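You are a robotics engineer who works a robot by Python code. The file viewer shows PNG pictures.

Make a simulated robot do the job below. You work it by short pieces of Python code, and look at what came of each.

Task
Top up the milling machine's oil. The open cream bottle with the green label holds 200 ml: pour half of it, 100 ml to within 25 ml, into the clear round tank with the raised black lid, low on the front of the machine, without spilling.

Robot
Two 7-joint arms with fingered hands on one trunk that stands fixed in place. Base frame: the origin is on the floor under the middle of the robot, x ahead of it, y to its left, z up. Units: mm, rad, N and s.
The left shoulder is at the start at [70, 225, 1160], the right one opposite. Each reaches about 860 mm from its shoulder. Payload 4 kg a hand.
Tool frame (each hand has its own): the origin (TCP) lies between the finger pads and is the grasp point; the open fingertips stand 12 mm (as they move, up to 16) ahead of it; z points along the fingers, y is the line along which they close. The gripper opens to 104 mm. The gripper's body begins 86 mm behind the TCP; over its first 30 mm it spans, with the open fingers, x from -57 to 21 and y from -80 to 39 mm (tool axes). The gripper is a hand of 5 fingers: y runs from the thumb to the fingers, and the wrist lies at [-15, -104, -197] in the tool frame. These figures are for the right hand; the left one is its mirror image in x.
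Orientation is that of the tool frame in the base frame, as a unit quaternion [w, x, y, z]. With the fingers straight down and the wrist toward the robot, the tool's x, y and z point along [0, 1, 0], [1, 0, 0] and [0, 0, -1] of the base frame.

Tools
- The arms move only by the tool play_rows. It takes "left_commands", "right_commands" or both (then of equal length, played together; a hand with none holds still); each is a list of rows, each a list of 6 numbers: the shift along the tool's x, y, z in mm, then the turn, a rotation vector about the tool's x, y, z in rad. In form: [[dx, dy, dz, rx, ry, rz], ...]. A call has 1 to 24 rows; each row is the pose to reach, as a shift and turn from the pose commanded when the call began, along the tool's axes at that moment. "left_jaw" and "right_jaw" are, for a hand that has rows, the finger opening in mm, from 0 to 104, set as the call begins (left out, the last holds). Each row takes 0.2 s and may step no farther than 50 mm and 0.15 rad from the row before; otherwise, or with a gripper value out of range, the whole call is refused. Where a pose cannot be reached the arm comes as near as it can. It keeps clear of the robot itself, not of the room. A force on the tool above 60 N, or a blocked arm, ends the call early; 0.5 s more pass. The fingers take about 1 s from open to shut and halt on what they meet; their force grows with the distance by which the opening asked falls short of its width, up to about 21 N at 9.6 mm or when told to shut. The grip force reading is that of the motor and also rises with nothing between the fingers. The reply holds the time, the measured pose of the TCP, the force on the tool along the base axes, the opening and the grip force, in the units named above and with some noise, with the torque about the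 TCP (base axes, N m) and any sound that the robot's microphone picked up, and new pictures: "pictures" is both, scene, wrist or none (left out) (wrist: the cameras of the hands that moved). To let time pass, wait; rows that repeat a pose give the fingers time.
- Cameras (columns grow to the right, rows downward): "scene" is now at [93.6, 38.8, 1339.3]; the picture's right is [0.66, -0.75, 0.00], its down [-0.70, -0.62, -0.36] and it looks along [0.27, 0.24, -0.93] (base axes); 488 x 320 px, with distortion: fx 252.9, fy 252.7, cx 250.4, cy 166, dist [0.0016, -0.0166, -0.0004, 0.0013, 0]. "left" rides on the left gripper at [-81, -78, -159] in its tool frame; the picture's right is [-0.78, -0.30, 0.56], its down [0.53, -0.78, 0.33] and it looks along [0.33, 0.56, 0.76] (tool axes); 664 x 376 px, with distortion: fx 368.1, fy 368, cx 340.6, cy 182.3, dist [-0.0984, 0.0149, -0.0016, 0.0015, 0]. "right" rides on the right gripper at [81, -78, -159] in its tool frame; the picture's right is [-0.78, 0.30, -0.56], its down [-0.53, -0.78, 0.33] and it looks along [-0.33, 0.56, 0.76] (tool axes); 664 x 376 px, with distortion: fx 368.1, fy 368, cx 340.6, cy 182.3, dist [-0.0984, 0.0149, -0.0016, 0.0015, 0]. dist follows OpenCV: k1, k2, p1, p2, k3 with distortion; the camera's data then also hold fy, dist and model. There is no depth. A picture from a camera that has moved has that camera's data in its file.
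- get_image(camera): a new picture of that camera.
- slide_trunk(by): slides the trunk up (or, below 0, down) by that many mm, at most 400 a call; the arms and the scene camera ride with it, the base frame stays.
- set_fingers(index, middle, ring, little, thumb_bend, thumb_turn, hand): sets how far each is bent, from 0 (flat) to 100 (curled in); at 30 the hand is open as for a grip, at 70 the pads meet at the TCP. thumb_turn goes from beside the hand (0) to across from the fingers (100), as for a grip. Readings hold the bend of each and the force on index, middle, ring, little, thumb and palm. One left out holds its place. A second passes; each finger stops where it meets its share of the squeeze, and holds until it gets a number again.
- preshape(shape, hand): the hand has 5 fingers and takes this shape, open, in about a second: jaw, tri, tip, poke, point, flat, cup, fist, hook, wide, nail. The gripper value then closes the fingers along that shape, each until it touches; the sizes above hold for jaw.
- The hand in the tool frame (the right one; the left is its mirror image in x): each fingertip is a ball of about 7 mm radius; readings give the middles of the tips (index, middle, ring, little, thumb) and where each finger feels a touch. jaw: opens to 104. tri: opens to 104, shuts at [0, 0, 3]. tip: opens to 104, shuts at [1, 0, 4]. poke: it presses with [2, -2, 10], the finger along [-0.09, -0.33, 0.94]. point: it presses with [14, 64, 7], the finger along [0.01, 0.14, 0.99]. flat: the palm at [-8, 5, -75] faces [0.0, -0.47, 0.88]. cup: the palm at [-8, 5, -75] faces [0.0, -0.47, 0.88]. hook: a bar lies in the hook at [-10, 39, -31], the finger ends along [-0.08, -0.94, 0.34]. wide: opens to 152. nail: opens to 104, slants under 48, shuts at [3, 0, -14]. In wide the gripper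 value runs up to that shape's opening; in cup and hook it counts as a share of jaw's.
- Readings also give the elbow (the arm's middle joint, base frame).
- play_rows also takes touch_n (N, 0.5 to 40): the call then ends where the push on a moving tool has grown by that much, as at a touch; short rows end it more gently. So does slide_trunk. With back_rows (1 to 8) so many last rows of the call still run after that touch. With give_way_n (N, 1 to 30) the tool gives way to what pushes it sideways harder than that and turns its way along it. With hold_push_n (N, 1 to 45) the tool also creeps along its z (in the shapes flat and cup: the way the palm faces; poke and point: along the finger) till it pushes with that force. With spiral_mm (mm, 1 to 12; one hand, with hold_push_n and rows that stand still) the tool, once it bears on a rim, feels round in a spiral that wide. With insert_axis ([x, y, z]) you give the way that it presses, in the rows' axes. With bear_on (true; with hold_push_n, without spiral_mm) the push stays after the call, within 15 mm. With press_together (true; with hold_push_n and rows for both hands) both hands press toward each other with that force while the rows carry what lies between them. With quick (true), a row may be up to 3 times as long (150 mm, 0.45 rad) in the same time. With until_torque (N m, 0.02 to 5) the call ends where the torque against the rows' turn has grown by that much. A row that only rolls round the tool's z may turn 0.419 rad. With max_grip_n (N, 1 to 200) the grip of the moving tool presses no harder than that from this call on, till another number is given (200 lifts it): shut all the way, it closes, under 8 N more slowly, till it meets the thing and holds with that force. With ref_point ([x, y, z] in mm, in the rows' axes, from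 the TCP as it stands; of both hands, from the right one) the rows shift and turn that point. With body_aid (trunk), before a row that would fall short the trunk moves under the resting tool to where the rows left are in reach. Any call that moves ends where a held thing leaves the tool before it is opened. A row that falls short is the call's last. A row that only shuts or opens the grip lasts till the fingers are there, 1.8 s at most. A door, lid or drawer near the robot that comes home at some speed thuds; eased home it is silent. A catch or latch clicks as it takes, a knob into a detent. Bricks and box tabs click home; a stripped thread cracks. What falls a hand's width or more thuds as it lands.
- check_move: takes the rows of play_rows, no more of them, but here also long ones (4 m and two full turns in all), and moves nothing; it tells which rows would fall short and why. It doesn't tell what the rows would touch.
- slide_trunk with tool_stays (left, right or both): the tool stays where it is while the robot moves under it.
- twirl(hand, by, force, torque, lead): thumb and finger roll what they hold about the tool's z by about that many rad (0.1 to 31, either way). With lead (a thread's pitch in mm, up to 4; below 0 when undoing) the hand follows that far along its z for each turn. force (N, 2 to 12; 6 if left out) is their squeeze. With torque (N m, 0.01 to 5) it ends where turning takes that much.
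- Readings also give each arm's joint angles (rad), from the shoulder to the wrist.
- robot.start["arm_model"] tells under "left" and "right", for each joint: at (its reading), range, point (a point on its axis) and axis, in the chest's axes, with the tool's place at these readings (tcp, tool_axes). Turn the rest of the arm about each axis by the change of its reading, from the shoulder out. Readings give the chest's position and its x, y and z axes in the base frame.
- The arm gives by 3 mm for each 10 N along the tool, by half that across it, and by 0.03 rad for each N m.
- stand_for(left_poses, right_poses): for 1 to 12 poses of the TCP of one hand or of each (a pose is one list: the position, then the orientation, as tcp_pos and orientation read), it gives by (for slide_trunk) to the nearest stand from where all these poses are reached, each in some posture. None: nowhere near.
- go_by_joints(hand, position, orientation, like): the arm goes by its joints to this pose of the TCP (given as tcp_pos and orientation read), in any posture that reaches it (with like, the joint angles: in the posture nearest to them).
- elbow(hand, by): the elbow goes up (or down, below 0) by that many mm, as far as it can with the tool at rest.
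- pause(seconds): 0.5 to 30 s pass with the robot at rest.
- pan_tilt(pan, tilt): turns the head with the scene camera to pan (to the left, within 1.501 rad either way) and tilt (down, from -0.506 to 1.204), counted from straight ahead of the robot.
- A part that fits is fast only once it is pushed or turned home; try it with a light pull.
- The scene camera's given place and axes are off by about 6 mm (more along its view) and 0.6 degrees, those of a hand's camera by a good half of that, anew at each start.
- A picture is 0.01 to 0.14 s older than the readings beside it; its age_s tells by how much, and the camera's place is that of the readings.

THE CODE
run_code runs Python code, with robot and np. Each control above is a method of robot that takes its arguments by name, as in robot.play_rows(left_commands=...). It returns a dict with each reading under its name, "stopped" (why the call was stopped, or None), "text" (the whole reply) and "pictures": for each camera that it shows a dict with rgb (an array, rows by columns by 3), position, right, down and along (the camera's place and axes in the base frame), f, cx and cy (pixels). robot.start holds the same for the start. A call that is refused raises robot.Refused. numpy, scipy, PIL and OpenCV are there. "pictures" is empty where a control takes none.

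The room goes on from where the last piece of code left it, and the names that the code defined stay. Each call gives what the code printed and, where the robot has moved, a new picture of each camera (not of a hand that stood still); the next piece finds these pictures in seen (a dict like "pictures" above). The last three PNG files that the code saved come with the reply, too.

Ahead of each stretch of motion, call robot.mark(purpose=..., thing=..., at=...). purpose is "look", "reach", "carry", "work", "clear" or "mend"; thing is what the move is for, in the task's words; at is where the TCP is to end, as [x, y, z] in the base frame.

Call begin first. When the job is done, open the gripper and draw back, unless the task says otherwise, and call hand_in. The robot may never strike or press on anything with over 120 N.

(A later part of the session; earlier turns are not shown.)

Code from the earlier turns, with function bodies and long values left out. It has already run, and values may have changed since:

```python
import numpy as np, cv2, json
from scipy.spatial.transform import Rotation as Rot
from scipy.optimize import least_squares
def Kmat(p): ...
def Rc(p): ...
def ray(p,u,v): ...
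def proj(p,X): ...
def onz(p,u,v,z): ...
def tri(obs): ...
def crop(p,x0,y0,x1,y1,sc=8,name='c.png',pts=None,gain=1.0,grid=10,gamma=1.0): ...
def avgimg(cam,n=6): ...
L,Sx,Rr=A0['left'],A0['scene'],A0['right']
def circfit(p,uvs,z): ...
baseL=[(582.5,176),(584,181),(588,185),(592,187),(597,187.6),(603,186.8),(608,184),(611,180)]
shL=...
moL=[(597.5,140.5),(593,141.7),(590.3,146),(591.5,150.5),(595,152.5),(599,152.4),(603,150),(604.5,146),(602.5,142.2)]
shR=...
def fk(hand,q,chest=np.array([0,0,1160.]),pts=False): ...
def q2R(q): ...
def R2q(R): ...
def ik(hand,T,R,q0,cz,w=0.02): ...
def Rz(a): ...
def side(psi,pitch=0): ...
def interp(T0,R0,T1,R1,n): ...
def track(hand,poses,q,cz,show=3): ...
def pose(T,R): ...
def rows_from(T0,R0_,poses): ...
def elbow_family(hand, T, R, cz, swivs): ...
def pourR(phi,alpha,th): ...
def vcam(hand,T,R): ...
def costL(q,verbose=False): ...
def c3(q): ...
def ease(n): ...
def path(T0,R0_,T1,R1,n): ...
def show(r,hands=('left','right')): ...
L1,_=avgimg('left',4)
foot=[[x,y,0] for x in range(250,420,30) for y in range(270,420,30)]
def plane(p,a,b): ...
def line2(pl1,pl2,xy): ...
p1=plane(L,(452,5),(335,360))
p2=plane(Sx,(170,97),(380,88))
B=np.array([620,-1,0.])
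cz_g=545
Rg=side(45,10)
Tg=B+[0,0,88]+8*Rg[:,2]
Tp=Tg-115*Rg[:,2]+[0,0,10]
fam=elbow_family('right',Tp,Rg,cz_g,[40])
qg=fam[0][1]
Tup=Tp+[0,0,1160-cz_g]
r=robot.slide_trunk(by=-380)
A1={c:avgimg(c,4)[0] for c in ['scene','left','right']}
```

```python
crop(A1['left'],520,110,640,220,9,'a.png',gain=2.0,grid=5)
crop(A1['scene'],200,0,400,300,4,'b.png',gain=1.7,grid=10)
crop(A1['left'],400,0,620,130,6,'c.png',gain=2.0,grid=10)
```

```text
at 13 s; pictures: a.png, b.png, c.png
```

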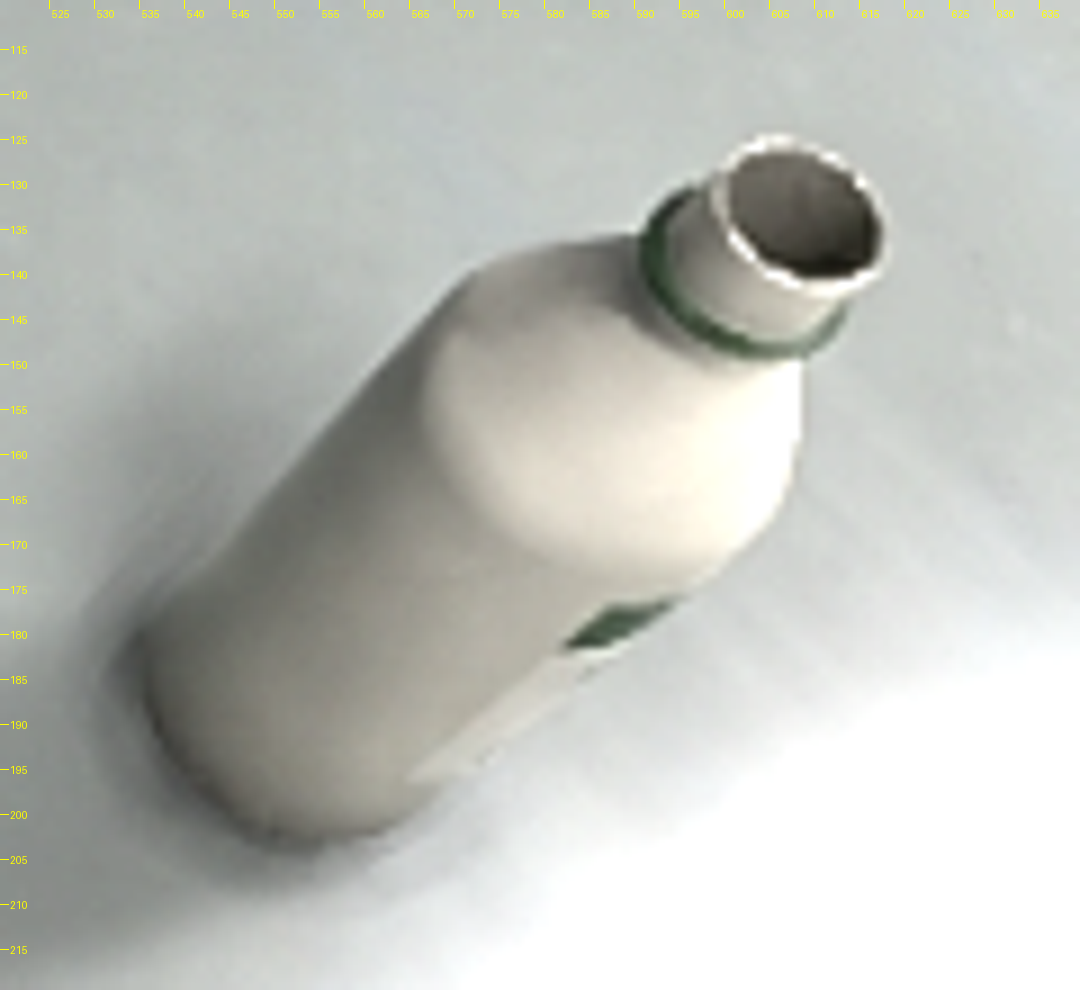

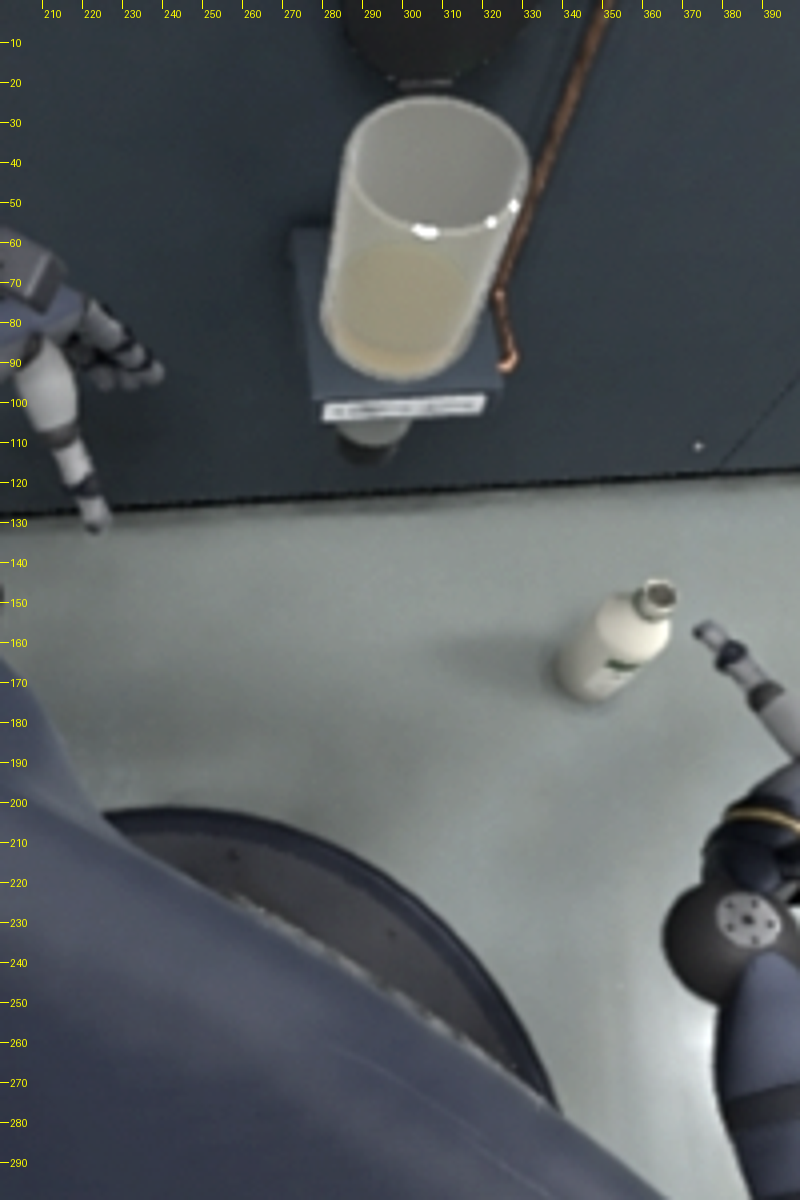

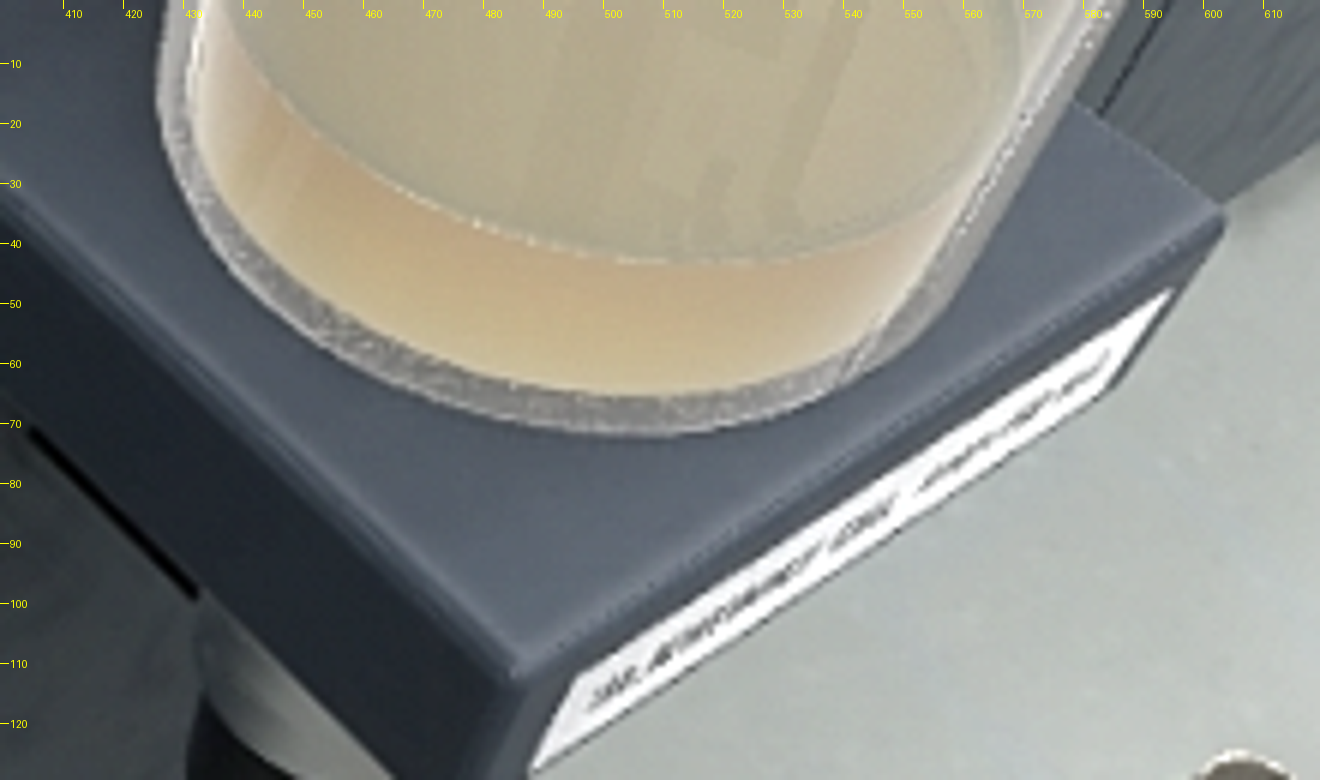

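```python
crop(A1['scene'],270,15,340,105,11,'a.png',gain=1.5,grid=5)
crop(A1['scene'],330,138,380,182,18,'b.png',gain=1.3,grid=5)
crop(L1,385,143,480,248,10,'c.png',gain=1.8,grid=5)
```

```text
at 13 s; pictures: a.png, b.png, c.png
```

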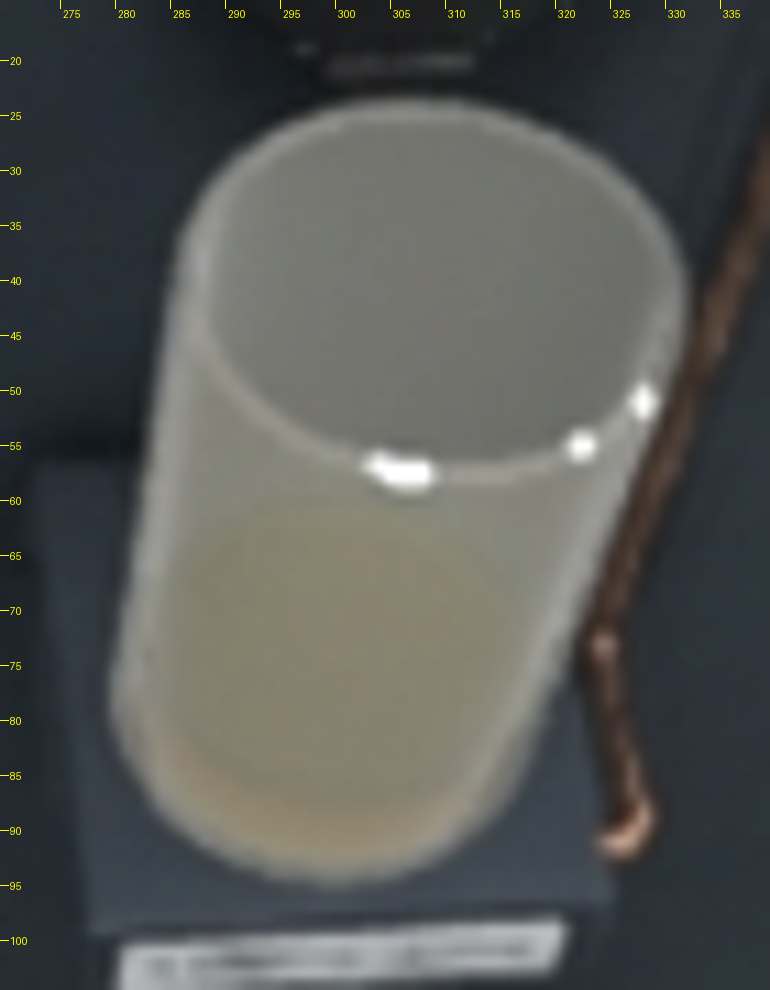

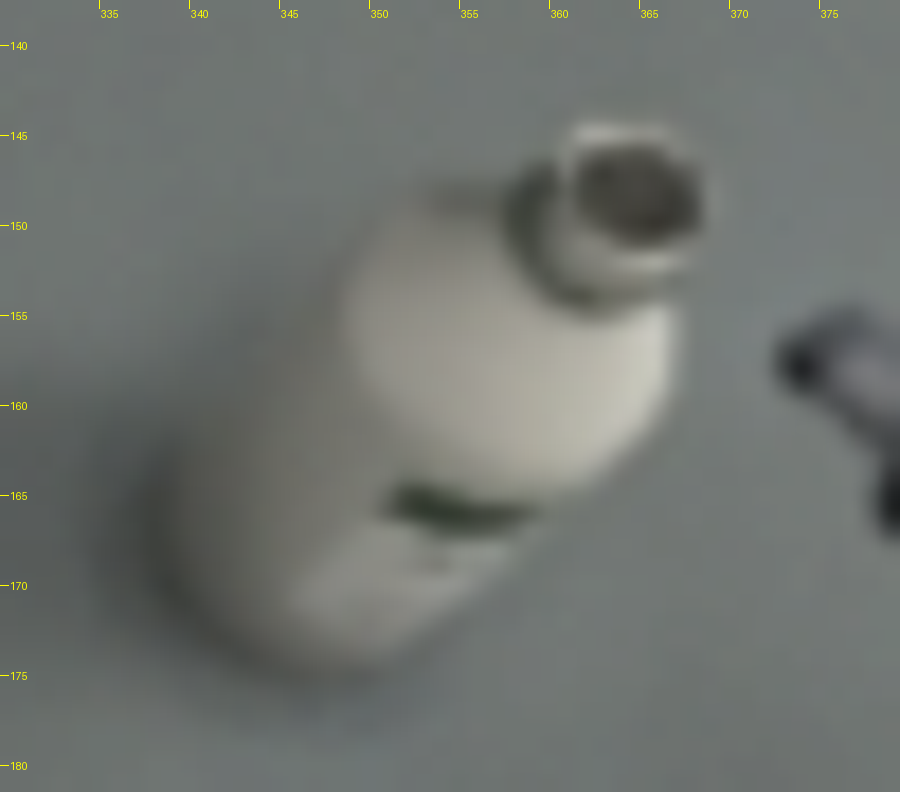

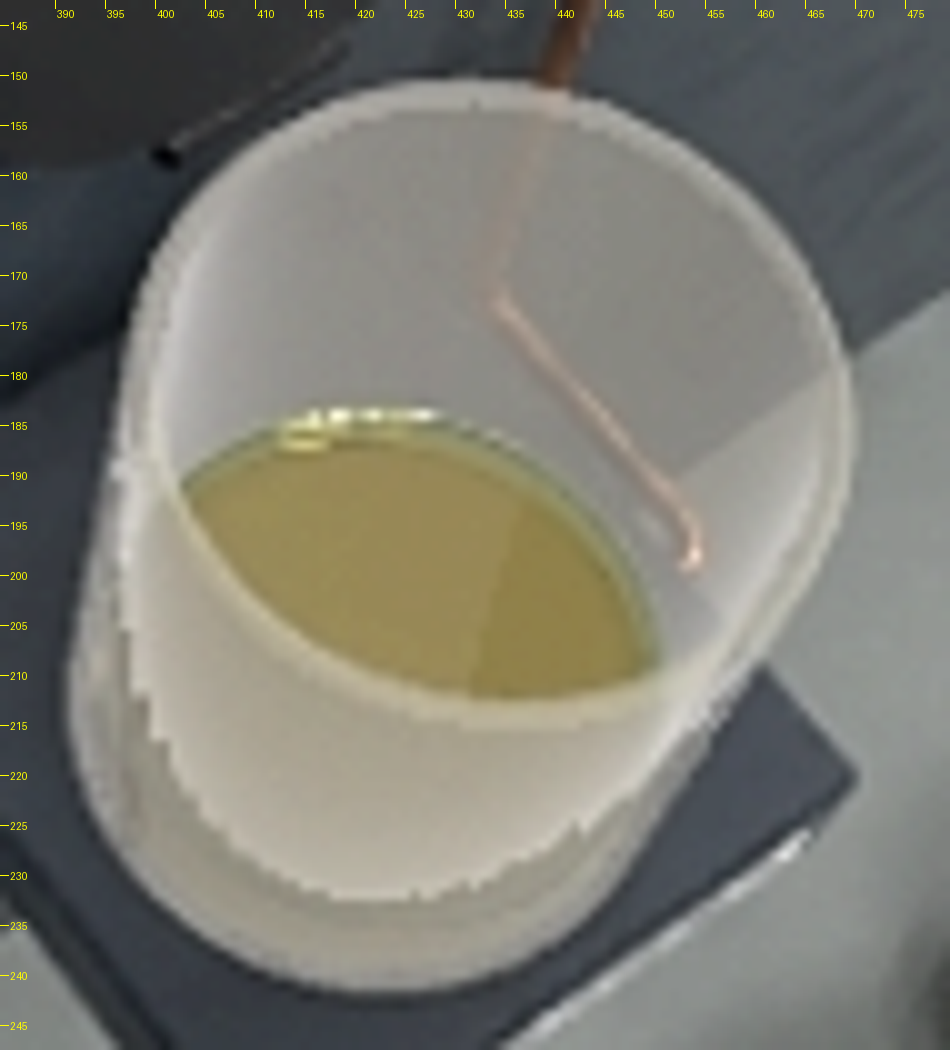

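```python
def cv(pts,x0,y0,sc): return [(x0+X/sc-.5,y0+Y/sc-.5) for X,Y in pts]
S1,L2=A1['scene'],A1['left']
PIC={'L0':('left',L),'S0':('scene',Sx),'R0':('right',Rr),'L1':('left',L1),'S1':('scene',S1),'L2':('left',L2)}
OBS=[] # (pic, circle, pts, sigma)
OBS+=[('L0','b_base',baseL,.8),('L0','b_sh',shL,1.0),('L0','b_mo',moL,.5),('R0','b_sh',shR,1.0),
 ('R0','b_mi',cv([(460,282),(390,302),(357,365),(385,425),(450,447),(520,420),(549,360),(525,305)],65,255,14),.5),
 ('S0','b_mi',[(331.6,179.5),(329.5,181.5),(331.8,183.7),(334,181.8)],.6),
 ('L2','b_mo',cv([(775,135),(730,150),(710,185),(725,235),(770,278),(830,297),(872,280),(886,235),(870,190),(825,150)],520,110,9),.5),
 ('L2','b_mi',cv([(778,150),(738,165),(725,195),(745,240),(790,272),(835,279),(868,265),(880,232),(862,195),(820,162)],520,110,9),.5),
 ('L2','b_sh',cv([(470,272),(430,340),(422,400),(450,480),(520,545),(600,577),(680,585),(750,540),(790,480)],520,110,9),1.5),
 ('L2','b_ring',cv([(690,187),(655,205),(640,245),(655,295),(700,340),(770,360),(820,350),(845,315)],520,110,9),.6),
 ('L2','b_base',cv([(143,660),(150,710),(185,775),(240,825),(300,845),(370,835),(420,810)],520,110,9),1.),
 ('S1','b_mi',cv([(630,142),(572,180),(595,228),(655,250),(703,215),(685,165)],330,138,18),.5),
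 ('S1','b_base',cv([(165,520),(185,600),(245,660),(320,682),(380,665)],330,138,18),1.),
 ('S1','b_sh',cv([(345,310),(375,400),(450,460),(560,490),(630,450),(672,370),(400,205)],330,138,18),1.),
 ('L0','t_rim',cv([(80,450),(100,320),(170,200),(300,115),(480,88),(640,125),(730,190),(110,600)],440,158,10),.4),
 ('L0','t_rin',cv([(785,430),(750,540),(680,645),(570,720),(440,750)],440,158,10),.4),
 ('L0','t_bot',cv([(940,640),(920,750),(860,850),(760,920),(620,950),(500,925)],440,158,10),.4),
 ('L0','t_oil',cv([(305,620),(320,510),(400,415),(500,358),(620,340),(720,358),(780,390)],440,158,10),.4),
 ('S0','t_rim',[(285,117.2),(277,119.3),(272.3,125),(299,127),(294,120)],.6),
 ('S1','t_rim',cv([(410,97),(290,125),(205,195),(178,250),(530,118),(630,180),(686,280)],270,15,11),.4),
 ('S1','t_rin',cv([(215,340),(280,415),(380,457),(470,465),(560,445),(620,405)],270,15,11),.5),
 ('S1','t_bot',cv([(110,700),(135,775),(210,848),(335,885),(440,855),(515,790)],270,15,11),.4),
 ('S1','t_oil',cv([(200,545),(260,512),(340,503),(420,525),(490,580)],270,15,11),.8),
 ('L1','t_rim',cv([(470,78),(330,107),(210,185),(145,275),(600,100),(720,165),(810,265),(857,400),(845,500)],385,143,10),.4),
 ('L1','t_rin',cv([(185,495),(240,580),(330,655),(430,692),(520,702),(620,690)],385,143,10),.4),
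 ('L1','t_bot',cv([(68,700),(95,810),(170,910),(280,975),(390,993),(500,970),(590,910)],385,143,10),.4),
 ('L1','t_oil',cv([(200,470),(270,430),(380,412),(480,430),(570,485),(630,560),(660,640)],385,143,10),.4),
 ('L2','t_bot',cv([(156,100),(180,200),(250,300),(360,375),(500,422),(640,437),(780,412),(880,362),(950,300)],400,0,6),.4),
 ('L2','t_oil',cv([(260,85),(330,150),(410,198),(480,226),(600,256),(700,264),(820,250),(920,215)],400,0,6),.5),
 ('L2','t_in0',cv([(205,150),(260,250),(370,330),(500,380),(640,397),(760,382),(840,345)],400,0,6),.6)]
PTS={'brass':[('L1',455,88),('L0',435.5,117.3),('S0',311.2,101)],
     'screw':[('L0',529.6,112),('S0',341.3,152),('R0',124,196.5),('S1',374,111),('L1',489.3,160)]}
PAR={'bx':620,'by':0,'b_r':33.5,'b_hs':115,'b_h':178,'b_ro':14,'b_ri':12,'b_hr':160,'b_rr':16,'tx':504,'ty':242,'t_ro':48,'t_ri':45,'t_z1':560,'t_z0':425,'t_oil':456,'t_in0':428}
def circ(c,v):
    return {'b_base':lambda:(v['bx'],v['by'],1,v['b_r']-.5),'b_sh':lambda:(v['bx'],v['by'],v['b_hs'],v['b_r']),'b_mo':lambda:(v['bx'],v['by'],v['b_h'],v['b_ro']),
     'b_mi':lambda:(v['bx'],v['by'],v['b_h'],v['b_ri']),'b_ring':lambda:(v['bx'],v['by'],v['b_hr'],v['b_rr']),
     't_rim':lambda:(v['tx'],v['ty'],v['t_z1'],v['t_ro']),'t_rin':lambda:(v['tx'],v['ty'],v['t_z1'],v['t_ri']),'t_bot':lambda:(v['tx'],v['ty'],v['t_z0'],v['t_ro']),
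     't_oil':lambda:(v['tx'],v['ty'],v['t_oil'],v['t_ri']),'t_in0':lambda:(v['tx'],v['ty'],v['t_in0'],v['t_ri'])}[c]()
def corr(p,e,e2=np.zeros(6)):
    R=Rc(p); q=dict(p); ee=e+e2
    R2=Rot.from_rotvec(ee[3:]).as_matrix()@R
    q['position']=np.array(p['position'])+R.T@ee[:3]; q['right'],q['down'],q['along']=R2; return q
ANG=np.linspace(0,2*np.pi,181)
def cdist(uvc,pts):
    pts=np.array(pts); a=uvc[:-1]; d=uvc[1:]-a
    w=pts[:,None]-a[None]; t=np.clip((w*d).sum(2)/(d*d).sum(1),0,1); e=w-t[...,None]*d
    n=np.linalg.norm(e,axis=2); i=n.argmin(1); k=np.arange(len(pts))
    return n[k,i]*np.sign(d[i,0]*e[k,i,1]-d[i,1]*e[k,i,0])
def cpts(x,y,z,r): return np.c_[x+r*np.cos(ANG),y+r*np.sin(ANG),np.full(len(ANG),z)]
def bundle():
    names=list(PAR); pics=list(PIC); cams=['scene','left','right']; pn=list(PTS)
    x0=np.r_[[PAR[n] for n in names],np.zeros(18),np.zeros(6*len(pics)),np.concatenate([tri([(PIC[a][1],u,v) for a,u,v in PTS[k]])[0] for k in pn])]
    sc={'scene':np.array([4,4,7,.007,.007,.007]),'left':np.array([2.5,2.5,4,.004,.004,.004]),'right':np.array([2.5,2.5,4,.004,.004,.004])}
    sp=np.array([.6,.6,.6,.0015,.0015,.0015])
    def unpack(x):
        v=dict(zip(names,x)); n=len(names); E={c:x[n+6*i:n+6*i+6]*sc[c] for i,c in enumerate(cams)}; n+=18
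        Q={k:corr(PIC[k][1],E[PIC[k][0]],x[n+6*i:n+6*i+6]*sp) for i,k in enumerate(pics)}; n+=6*len(pics)
        return v,E,Q,{k:x[n+3*i:n+3*i+3] for i,k in enumerate(pn)}
    def f(x,det=False):
        v,E,Q,X=unpack(x); out=[x[len(names):len(names)+18+6*len(pics)]]
        for k,c,pts,sg in OBS:
            e=cdist(proj(Q[k],cpts(*circ(c,v))),pts); out.append(e/sg)
            if det: print(k,c,np.sqrt((e**2).mean()).round(2),end='; ')
        for k in pn:
            for a,u,w in PTS[k]: out.append((proj(Q[a],X[k])[0]-[u,w])/.6)
        return np.concatenate(out)
    r=least_squares(f,x0,max_nfev=25); f(r.x,True); v,E,Q,X=unpack(r.x)
    sd=np.sqrt(np.diag(np.linalg.inv(r.jac.T@r.jac)))
    print(); print({n:(round(float(v[n]),1),round(float(sd[i]),1)) for i,n in enumerate(names)}); print({c:(E[c][:3],np.degrees(E[c][3:])) for c in E},X,r.cost)
    return v,E,Q
V,ERR,Q=bundle()
for z in [100,130,160,190,220]: print(z,circfit(Q['S1'],[(228,202.5),(242,201),(262,203.5),(285,213),(305,227),(322,246),(338,275)],z),circfit(Q['S0'],[(252,222),(275,229),(292,243)],z)[0], [round(float(np.hypot(*onz(Q[k],u,v,z)[:2]))) for k,u,v in [('S1',262,203.5),('S1',305,227),('S0',275,229),('L0',648,350)]])
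```

```text
L0 b_base 0.27; L0 b_sh 0.44; L0 b_mo 0.27; R0 b_sh 0.38; R0 b_mi 0.27; S0 b_mi 0.3; L2 b_mo 0.35; L2 b_mi 0.24; L2 b_sh 0.73; L2 b_ring 0.09; L2 b_base 0.34; S1 b_mi 0.18; S1 b_base 0.39; S1 b_sh 0.27; L0 t_rim 0.51; L0 t_rin 0.22; L0 t_bot 0.32; L0 t_oil 0.31; S0 t_rim 0.29; S1 t_rim 0.2; S1 t_rin 0.21; S1 t_bot 0.3; S1 t_oil 0.99; L1 t_rim 0.26; L1 t_rin 0.26; L1 t_bot 0.37; L1 t_oil 0.24; L2 t_bot 0.59; L2 t_oil 0.29; L2 t_in0 0.52; 
{'bx': (616.5, 2.1), 'by': (-4.6, 1.7), 'b_r': (33.2, 0.4), 'b_hs': (121.4, 1.8), 'b_h': (185.1, 1.4), 'b_ro': (14.5, 0.2), 'b_ri': (12.1, 0.2), 'b_hr': (168.1, 1.5), 'b_rr': (17.3, 0.4), 'tx': (493.9, 2.1), 'ty': (239.8, 1.3), 't_ro': (47.6, 0.2), 't_ri': (43.9, 0.2), 't_z1': (569.2, 2.1), 't_z0': (449.4, 2.0), 't_oil': (470.1, 2.0), 't_in0': (451.6, 2.0)}
{'scene': (array([-3.56, -1.99, -5.17]), array([ 0.34,  0.26, -0.27])), 'left': (array([ 3.52,  1.23, -1.81]), array([ 0.16, -0.08,  0.02])), 'right': (array([ 1.59, -1.67,  4.88]), array([-0.16, -0.27, -0.02]))} {'brass': array([608.45, 230.95, 622.67]), 'screw': array([801.1 ,  49.6 , 143.42])} 60.11702063007889
100 (array([-31.12,  -7.86, 325.03]), np.float64(1.7578036543536086)) [ 12.64  -0.56 272.12] [296, 294, 284, 271]
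130 (array([-26.89,  -6.14, 313.79]), np.float64(1.697017095726551)) [ 14.53   0.45 265.56] [289, 287, 280, 275]
160 (array([-22.67,  -4.43, 302.55]), np.float64(1.636231357574161)) [ 16.42   1.46 259.  ] [282, 279, 275, 278]
190 (array([-18.44,  -2.72, 291.31]), np.float64(1.5754464160044108)) [ 18.32   2.47 252.44] [275, 272, 271, 281]
220 (array([-14.21,  -1.01, 280.07]), np.float64(1.5146595838718326)) [ 20.21   3.48 245.89] [269, 265, 266, 284]
at 13 s; pictures: none, as the robot has not moved
```

```python
r=robot.slide_trunk(by=-202); show(r); last=r
A2={c:avgimg(c,4)[0] for c in ['scene','left','right']}
```

```text
stopped: None t 16.4
  left tcp_pos [317.6, 315.2, 241.1]
  left orientation [0.183, 0.47, 0.843, -0.186]
  left ft_force [0.7, 0.0, 0.1]
  left torque [0.01, 0.04, -0.02]
  left finger_gap 103.5
  left finger_force 0.1
  left finger forces [0.0, 0.0, 0.0, 0.1, 0.0, 0.1]
  left joint angles [-0.565, 0.234, 0.586, 2.471, 0.74, -1.367, 0.579]
  left elbow [-85.6, 315.0, 302.0]
  right tcp_pos [545.3, -75.5, 150.6]
  right orientation [-0.248, 0.709, 0.293, 0.592]
  right ft_force [0.8, -0.3, 0.9]
  right torque [0.01, 0.02, 0.02]
  right finger_gap 103.9
  right finger_force 0.0
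  right finger forces [0.0, 0.0, 0.0, 0.0, 0.1, 0.1]
  right joint angles [0.113, 0.407, -0.86, 1.517, 1.803, 0.642, 0.166]
  right elbow [117.8, -343.1, 271.1]
  chest [0.4, -0.8, 577.8]
at 16 s; pictures: scene, right, left
```

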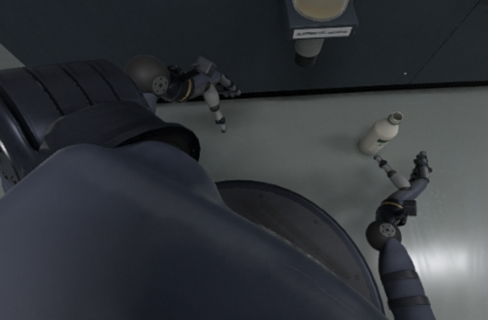

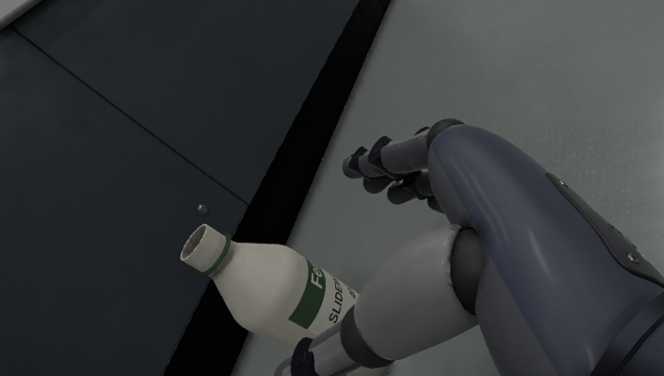

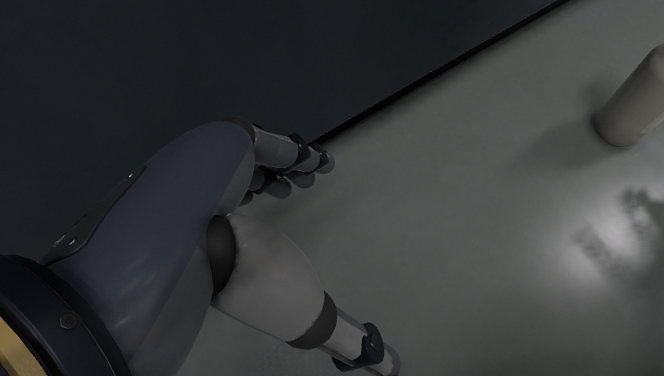

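```python
def bottle_pts(v):
    return np.vstack([cpts(*circ(c,v))[::5] for c in ['b_base','b_sh','b_mo','b_ring']])
R2=A2['right'];S2=A2['scene'];L3=A2['left']
crop(R2,170,205,400,376,5,'a.png',gain=2.0,grid=10,pts=proj(corr(R2,ERR['right']),bottle_pts(V)))
crop(S2,345,100,420,170,12,'b.png',gain=1.6,grid=5,pts=proj(corr(S2,ERR['scene']),bottle_pts(V)))
crop(R2,172,215,252,290,12,'c.png',gain=2.0,grid=5)
```

```text
at 16 s; pictures: a.png, b.png, c.png
```

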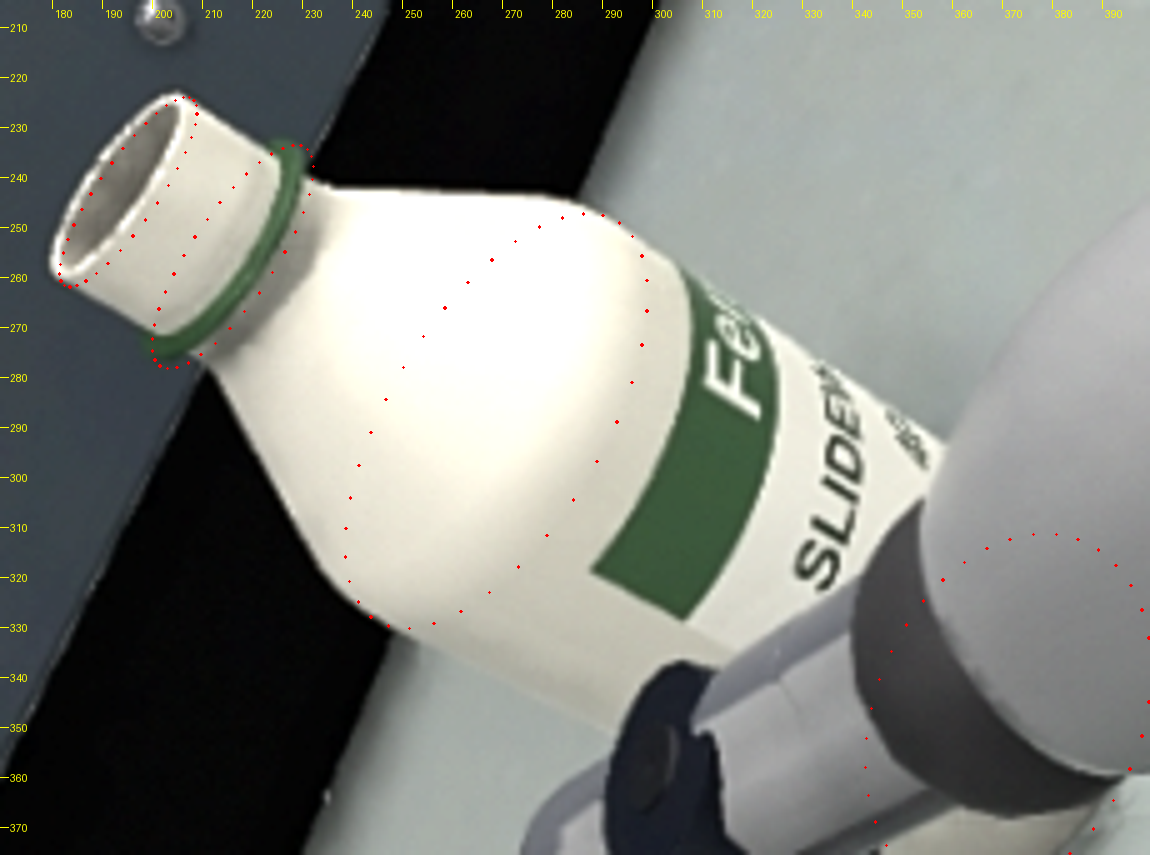

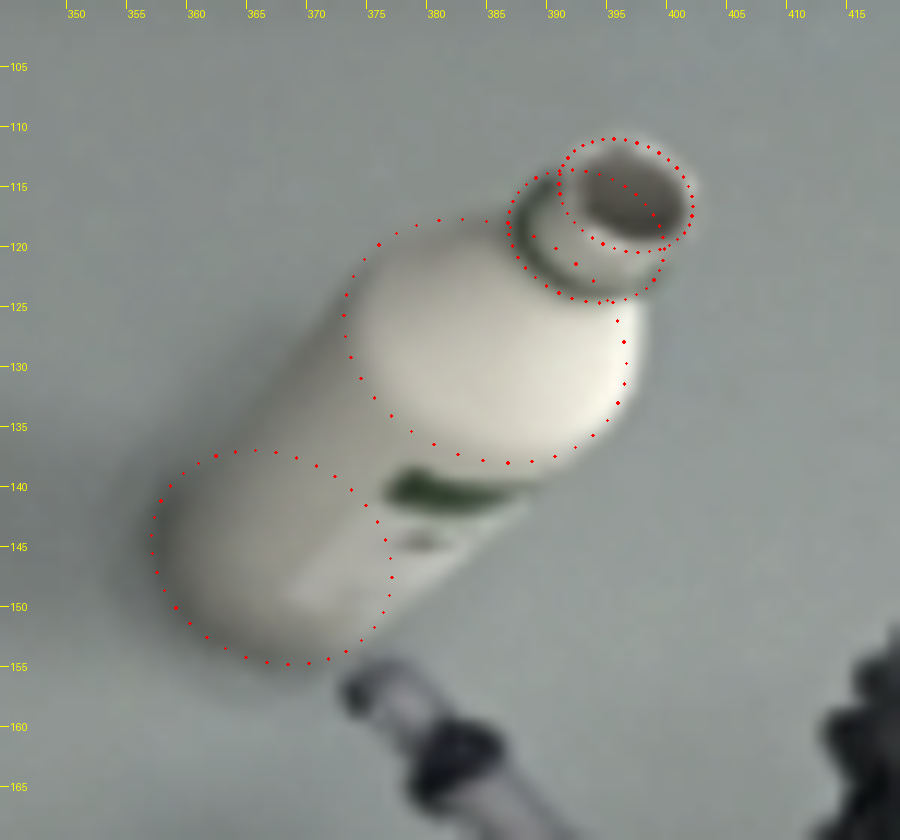

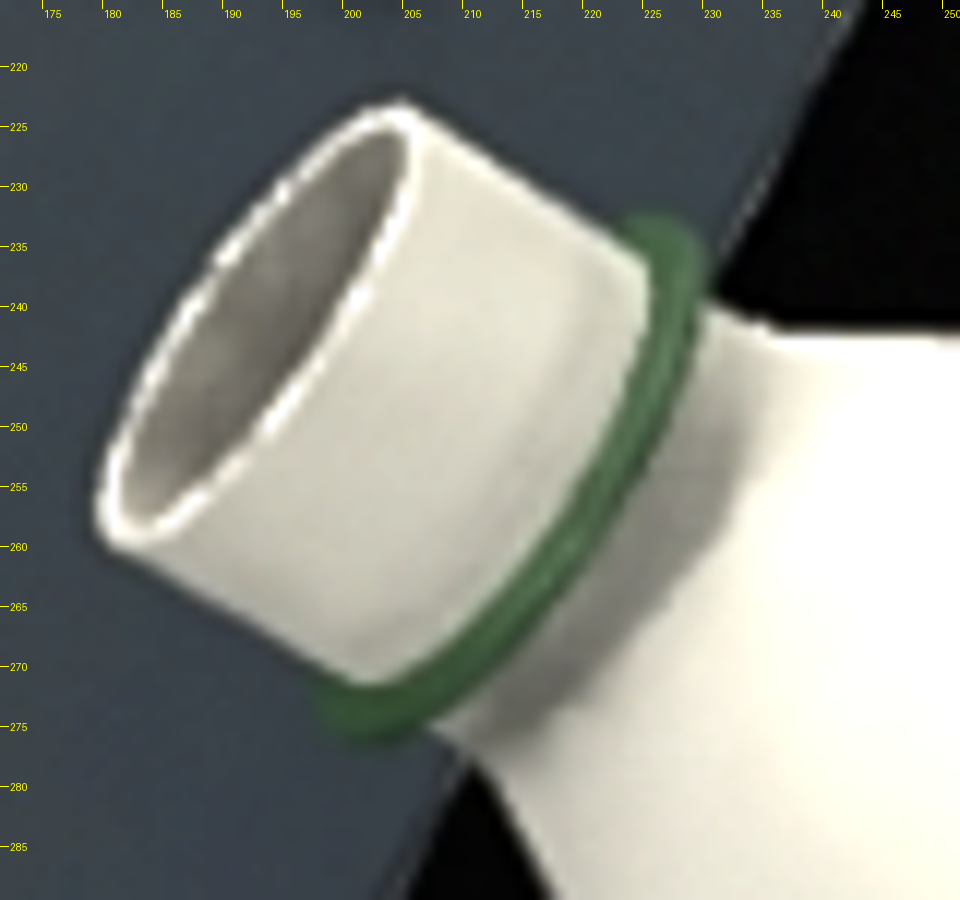

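```python
PIC['R2']=('right',R2);PIC['S2']=('scene',S2);PIC['L3']=('left',L3)
OBS+=[('R2','b_mo',cv([(400,97),(340,125),(250,215),(175,310),(120,410),(95,505),(115,548)],172,215,12),.4),
 ('R2','b_mi',cv([(390,130),(330,160),(250,245),(185,335),(135,435),(122,500),(145,518),(220,465),(300,360),(370,250),(407,165)],172,215,12),.4),
 ('R2','b_ring',cv([(660,212),(700,250),(690,350),(640,480),(560,610),(460,705),(370,745),(320,715)],172,215,12),.8),
 ('S2','b_mi',cv([(620,152),(578,180),(595,222),(655,242),(685,215),(668,172)],345,100,12),.5),
 ('S2','b_base',cv([(152,540),(175,600),(230,650),(295,665),(350,648)],345,100,12),1.)]
PTS['screw']+=[('R2',201.7,208.5),('S2',404.5,73.3)]
PAR.update({k:float(x) for k,x in V.items()})
V,ERR,Q=bundle()
# profile from silhouette points: ray's closest approach (tangent condition is approximate)
sil_top=cv([(190,98),(270,155),(315,180),(335,187),(400,189),(480,192),(545,195),(580,203),(620,224),(680,266),(760,318),(860,385),(940,438)],170,205,5)
sil_bot=cv([(62,284),(145,332),(200,360),(215,375),(260,455),(310,545),(335,585),(370,617),(420,643),(520,690),(600,728)],170,205,5)
def prof_res(x,p,pts,c):
    rb,hs,rn,hn=x; zs=np.linspace(0,V['b_h'],94); rr=np.interp(zs,[0,hs,hn,200],[rb,rb,rn,rn]); out=[]
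    for u,v in pts:
        o,d=ray(p,u,v); X=o+d*((zs-o[2])/d[2])[:,None]; out.append((np.hypot(X[:,0]-c[0],X[:,1]-c[1])-rr).min())
    return np.array(out)
def prof_res(x,p,pts,c):
    rb,hs,rn,hn=x; out=[]; t=np.linspace(200,450,1001)
    for u,v in pts:
        o,d=ray(p,u,v); X=o+d*t[:,None]; rr=np.interp(X[:,2],[0,hs,hn,200],[rb,rb,rn,rn]); out.append((np.hypot(X[:,0]-c[0],X[:,1]-c[1])-rr).min())
    return np.array(out)
r_=least_squares(prof_res,[33,125,14,160],args=(Q['R2'],sil_top+sil_bot,(V['bx'],V['by'])),diff_step=1e-3); print(r_.x,r_.fun)
```

```text
L0 b_base 0.3; L0 b_sh 0.43; L0 b_mo 0.27; R0 b_sh 0.39; R0 b_mi 0.31; S0 b_mi 0.31; L2 b_mo 0.35; L2 b_mi 0.22; L2 b_sh 0.73; L2 b_ring 0.1; L2 b_base 0.32; S1 b_mi 0.2; S1 b_base 0.41; S1 b_sh 0.26; L0 t_rim 0.51; L0 t_rin 0.22; L0 t_bot 0.31; L0 t_oil 0.31; S0 t_rim 0.3; S1 t_rim 0.2; S1 t_rin 0.2; S1 t_bot 0.3; S1 t_oil 1.0; L1 t_rim 0.26; L1 t_rin 0.27; L1 t_bot 0.38; L1 t_oil 0.25; L2 t_bot 0.59; L2 t_oil 0.29; L2 t_in0 0.52; R2 b_mo 0.36; R2 b_mi 0.34; R2 b_ring 0.5; S2 b_mi 0.22; S2 b_base 0.19; 
{'bx': (616.5, 2.0), 'by': (-5.3, 1.2), 'b_r': (33.1, 0.3), 'b_hs': (121.9, 1.7), 'b_h': (185.6, 1.1), 'b_ro': (14.5, 0.2), 'b_ri': (12.1, 0.1), 'b_hr': (168.6, 1.2), 'b_rr': (17.2, 0.3), 'tx': (493.6, 2.0), 'ty': (239.5, 1.1), 't_ro': (47.6, 0.2), 't_ri': (43.9, 0.2), 't_z1': (569.9, 1.9), 't_z0': (450.1, 1.8), 't_oil': (470.8, 1.8), 't_in0': (452.3, 1.8)}
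{'scene': (array([-3.87, -1.79, -5.77]), array([ 0.33,  0.24, -0.26])), 'left': (array([ 3.53,  1.36, -2.71]), array([ 0.13, -0.09,  0.02])), 'right': (array([ 2.03, -1.08,  6.35]), array([-0.24, -0.23,  0.09]))} {'brass': array([608.05, 230.58, 623.57]), 'screw': array([798.89,  49.76, 147.83])} 70.39384908775831
[ 33.03 125.08  14.18 161.07] [-0.03 -0.53 -0.04 -0.03  0.25  0.51  0.61 -0.29 -0.04 -0.12  0.26  0.44
  0.63  0.37  0.32 -0.1  -0.24 -0.28 -0.17 -0.47 -0.06  0.01 -0.39 -0.61]
at 16 s; pictures: none, as the robot has not moved
```

```python
B=np.array([V['bx'],V['by'],0.])
Tg=B+[0,0,88]+8*np.array([Rg[0,2],Rg[1,2],0])
Tc=np.array([545.4,-75.5,150.3]); Rcmd=Rg.copy()
def bez(P,ks):
    P=[np.array(p,float) for p in P]; out=[]
    for k in ks:
        Qq=P
        while len(Qq)>1: Qq=[a+(b-a)*k for a,b in zip(Qq[:-1],Qq[1:])]
        out.append(Qq[0])
    return out
mid=Tc+(Tg-Tc)*[0.35,0.35,0.9]
poses=[(T,Rg) for T in bez([Tc,mid,Tg],ease(9))]
rows=rows_from(Tc,Rcmd,poses)
c=robot.check_move(right_commands=rows); print(c['text'])
if c['text'].startswith('every row'):
    robot.mark(purpose='reach',thing='cream oil bottle',at=[float(v) for v in Tg])
    r=robot.play_rows(right_commands=rows); show(r,['right']); last=r; Tc=Tg.copy(); print(Tg)
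```

```text
every row is in reach
right fingertips at the last pose, as now bent (base frame): [[666.0, -38.0, 93.0], [665.0, -40.0, 76.0], [660.0, -45.0, 60.0], [644.0, -59.0, 48.0], [582.0, 43.0, 87.0]]
stopped: None t 18.7
  right tcp_pos [622.2, 0.8, 88.5]
  right orientation [-0.248, 0.708, 0.293, 0.593]
  right ft_force [0.4, 0.3, -0.1]
  right torque [0.0, -0.01, -0.04]
  right finger_gap 103.9
  right finger_force 0.0
  right finger forces [0.0, 0.0, 0.1, 0.0, 0.1, 0.1]
  right joint angles [0.468, 0.101, -1.175, 0.836, 1.691, 0.75, 0.579]
  right elbow [226.5, -240.9, 288.1]
  chest [-0.4, -1.4, 578.1]
[622.06   0.3   88.  ]
at 19 s; pictures: scene, right
```

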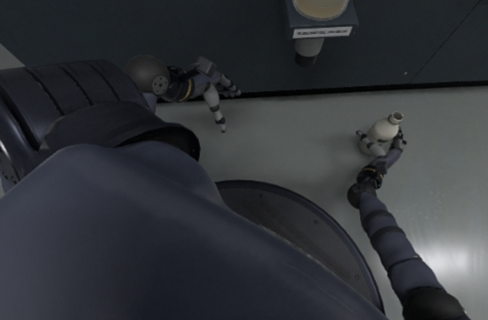

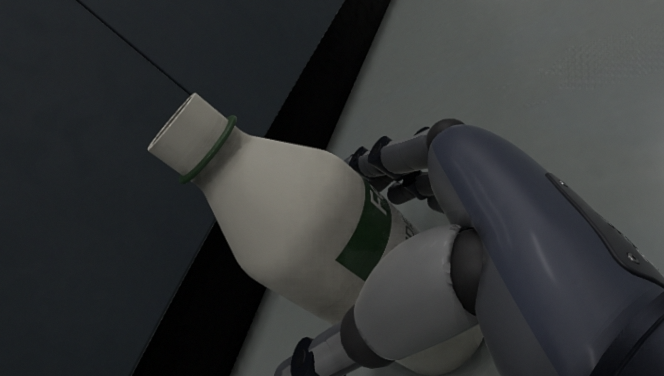

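```python
R3,_=avgimg('right',4)
crop(R3,135,80,425,335,4,'a.png',gain=2.0,grid=10,pts=proj(corr(R3,ERR['right']),bottle_pts(V)))
crop(R3,140,85,260,205,8,'b.png',gain=2.0,grid=5)
```

```text
at 19 s; pictures: a.png, b.png
```

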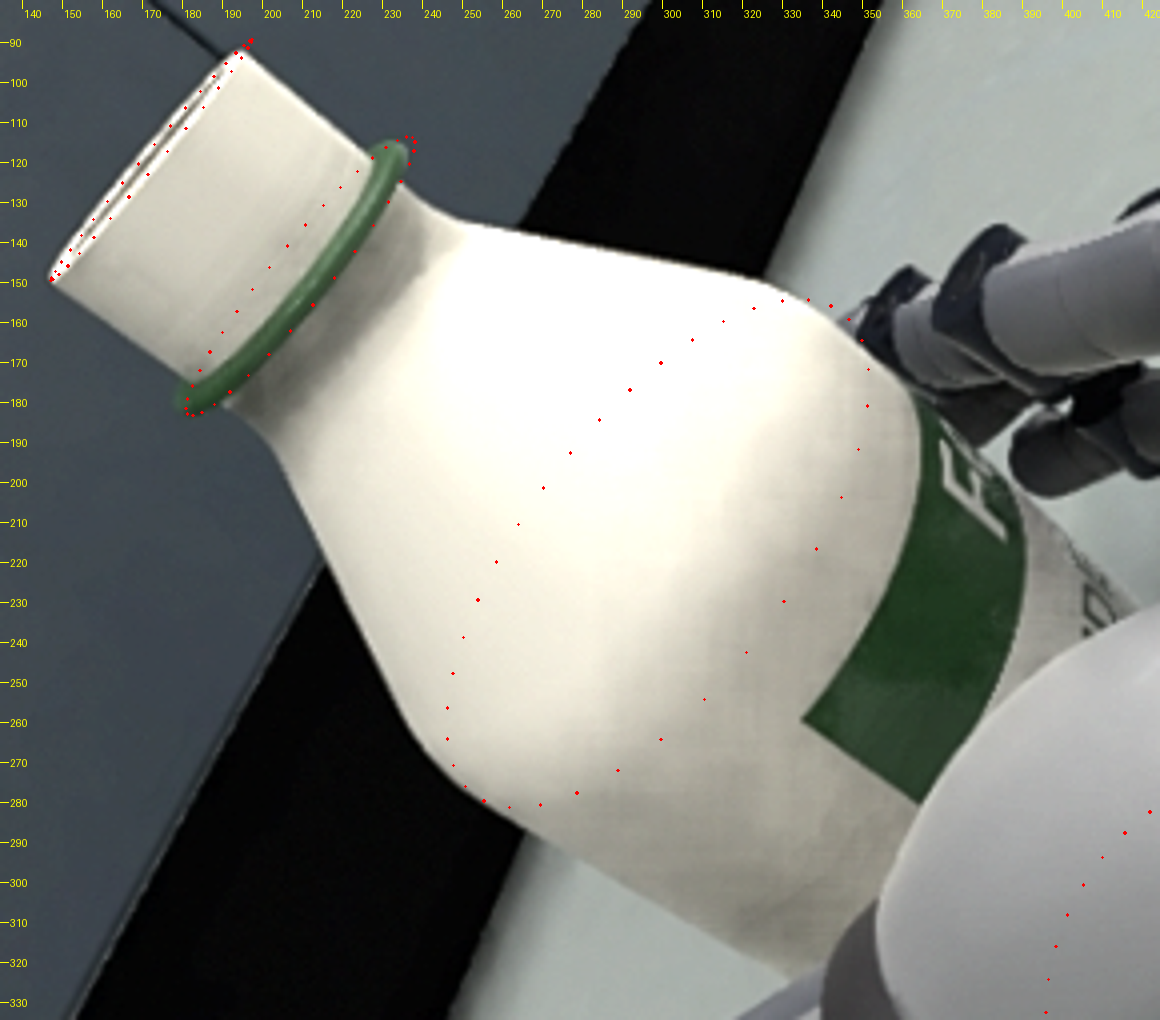

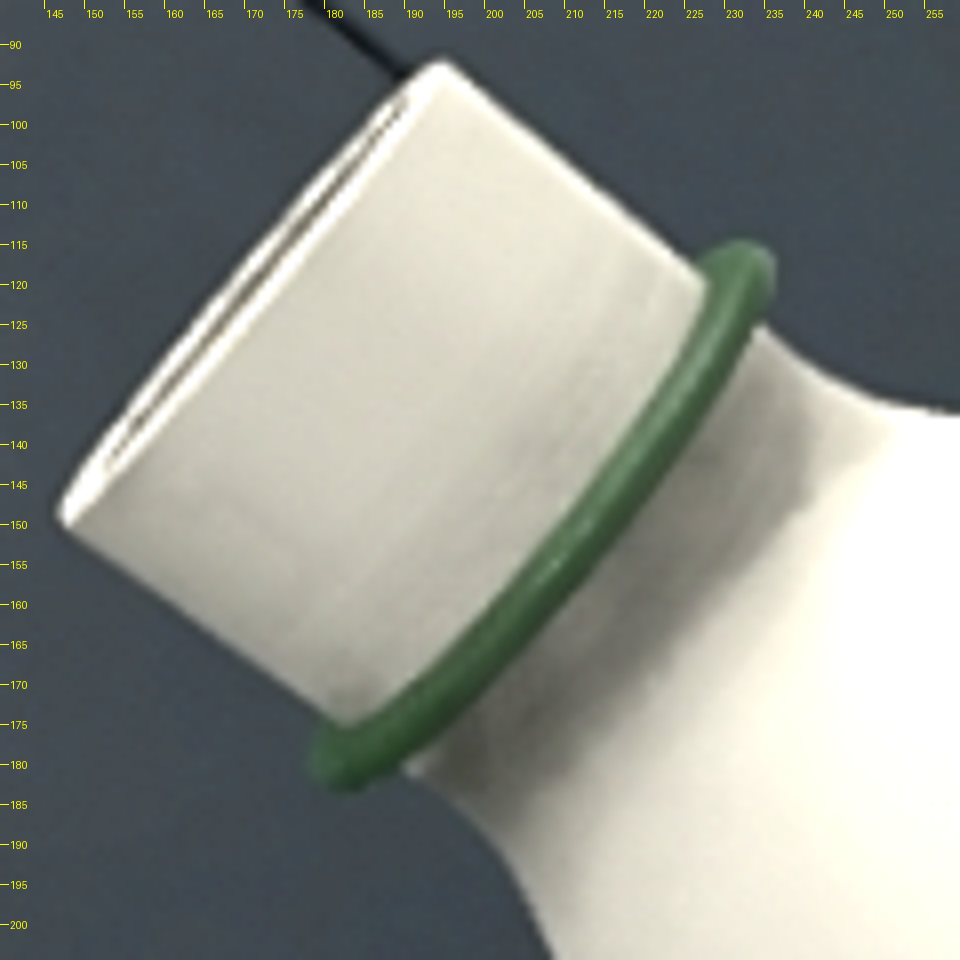

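```python
r3=last
robot.mark(purpose='reach',thing='cream oil bottle',at=[float(v) for v in Tg])
r=robot.play_rows(right_commands=[[0,0,0,0,0,0]],right_jaw=0,max_grip_n=18); print(r['text']); last=r
R4,_=avgimg('right',3)
crop(R4,135,80,425,335,4,'a.png',gain=2.0,grid=10,pts=proj(corr(R4,ERR['right']),bottle_pts(V)))
```

```text
time: 20.8
left_tcp_pos: [319.2, 314.3, 241.0]
left_orientation: [0.183, 0.469, 0.843, -0.188]
left_ft_force: [0.5, 0.0, 0.8]
left_mean force: [0.22, 0.2, -0.09]
left_torque: [-0.01, 0.03, 0.03]
left_finger_gap: 103.5
left_finger_force: 0.1
left_shape: jaw
left_bend: [30.0, 30.0, 30.0, 30.0, 30.0, 97.0]
left_finger forces: [0.0, 0.0, 0.0, 0.0, 0.0, 0.0]
left_fingertips: [[-5.8, 58.7, 3.2], [10.7, 58.9, 3.9], [28.2, 60.0, 0.3], [42.5, 56.9, -19.2], [-0.8, -58.4, 1.4]]
left_joint angles: [-0.565, 0.234, 0.586, 2.471, 0.74, -1.367, 0.579]
left_elbow: [-85.6, 315.0, 302.0]
right_tcp_pos: [621.9, 0.8, 88.4]
right_orientation: [-0.247, 0.708, 0.293, 0.593]
right_ft_force: [-0.1, 0.4, 0.6]
right_mean force: [-0.21, -0.06, 0.05]
right_torque: [-0.01, -0.01, 0.01]
right_finger_gap: 54.5
right_finger_force: 18.0
right_shape: jaw
right_bend: [49.0, 48.0, 47.0, 47.0, 50.0, 100.0]
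right_finger forces: [6.9, 3.3, 2.2, 0.0, 13.3, 0.1]
right_fingertips: [[5.9, 34.5, 4.1], [-10.8, 35.7, 3.4], [-28.6, 38.3, 0.4], [-42.2, 39.0, -11.5], [0.5, -34.9, 3.0]]
right_touch: [[5.7, 29.9, 1.1], [-11.1, 30.7, 1.7], [-28.0, 32.6, -0.8], -, [-0.5, -30.2, 1.2]]
right_joint angles: [0.466, 0.103, -1.173, 0.838, 1.691, 0.749, 0.576]
right_elbow: [225.1, -241.8, 284.3]
right joints allow a turn about the tool's z of: [0.873, -0.175]
trunk travel left (down, up): [-73.0, 867.0]
chest position: [-0.4, -1.4, 578.1]
chest axes: [[1.0, 0.0, -0.0001], [0.0, 1.0, -0.0001], [0.0001, 0.0001, 1.0]]
head pan, tilt: [0.728, 1.199]
at 21 s; pictures: scene, right, a.png
```

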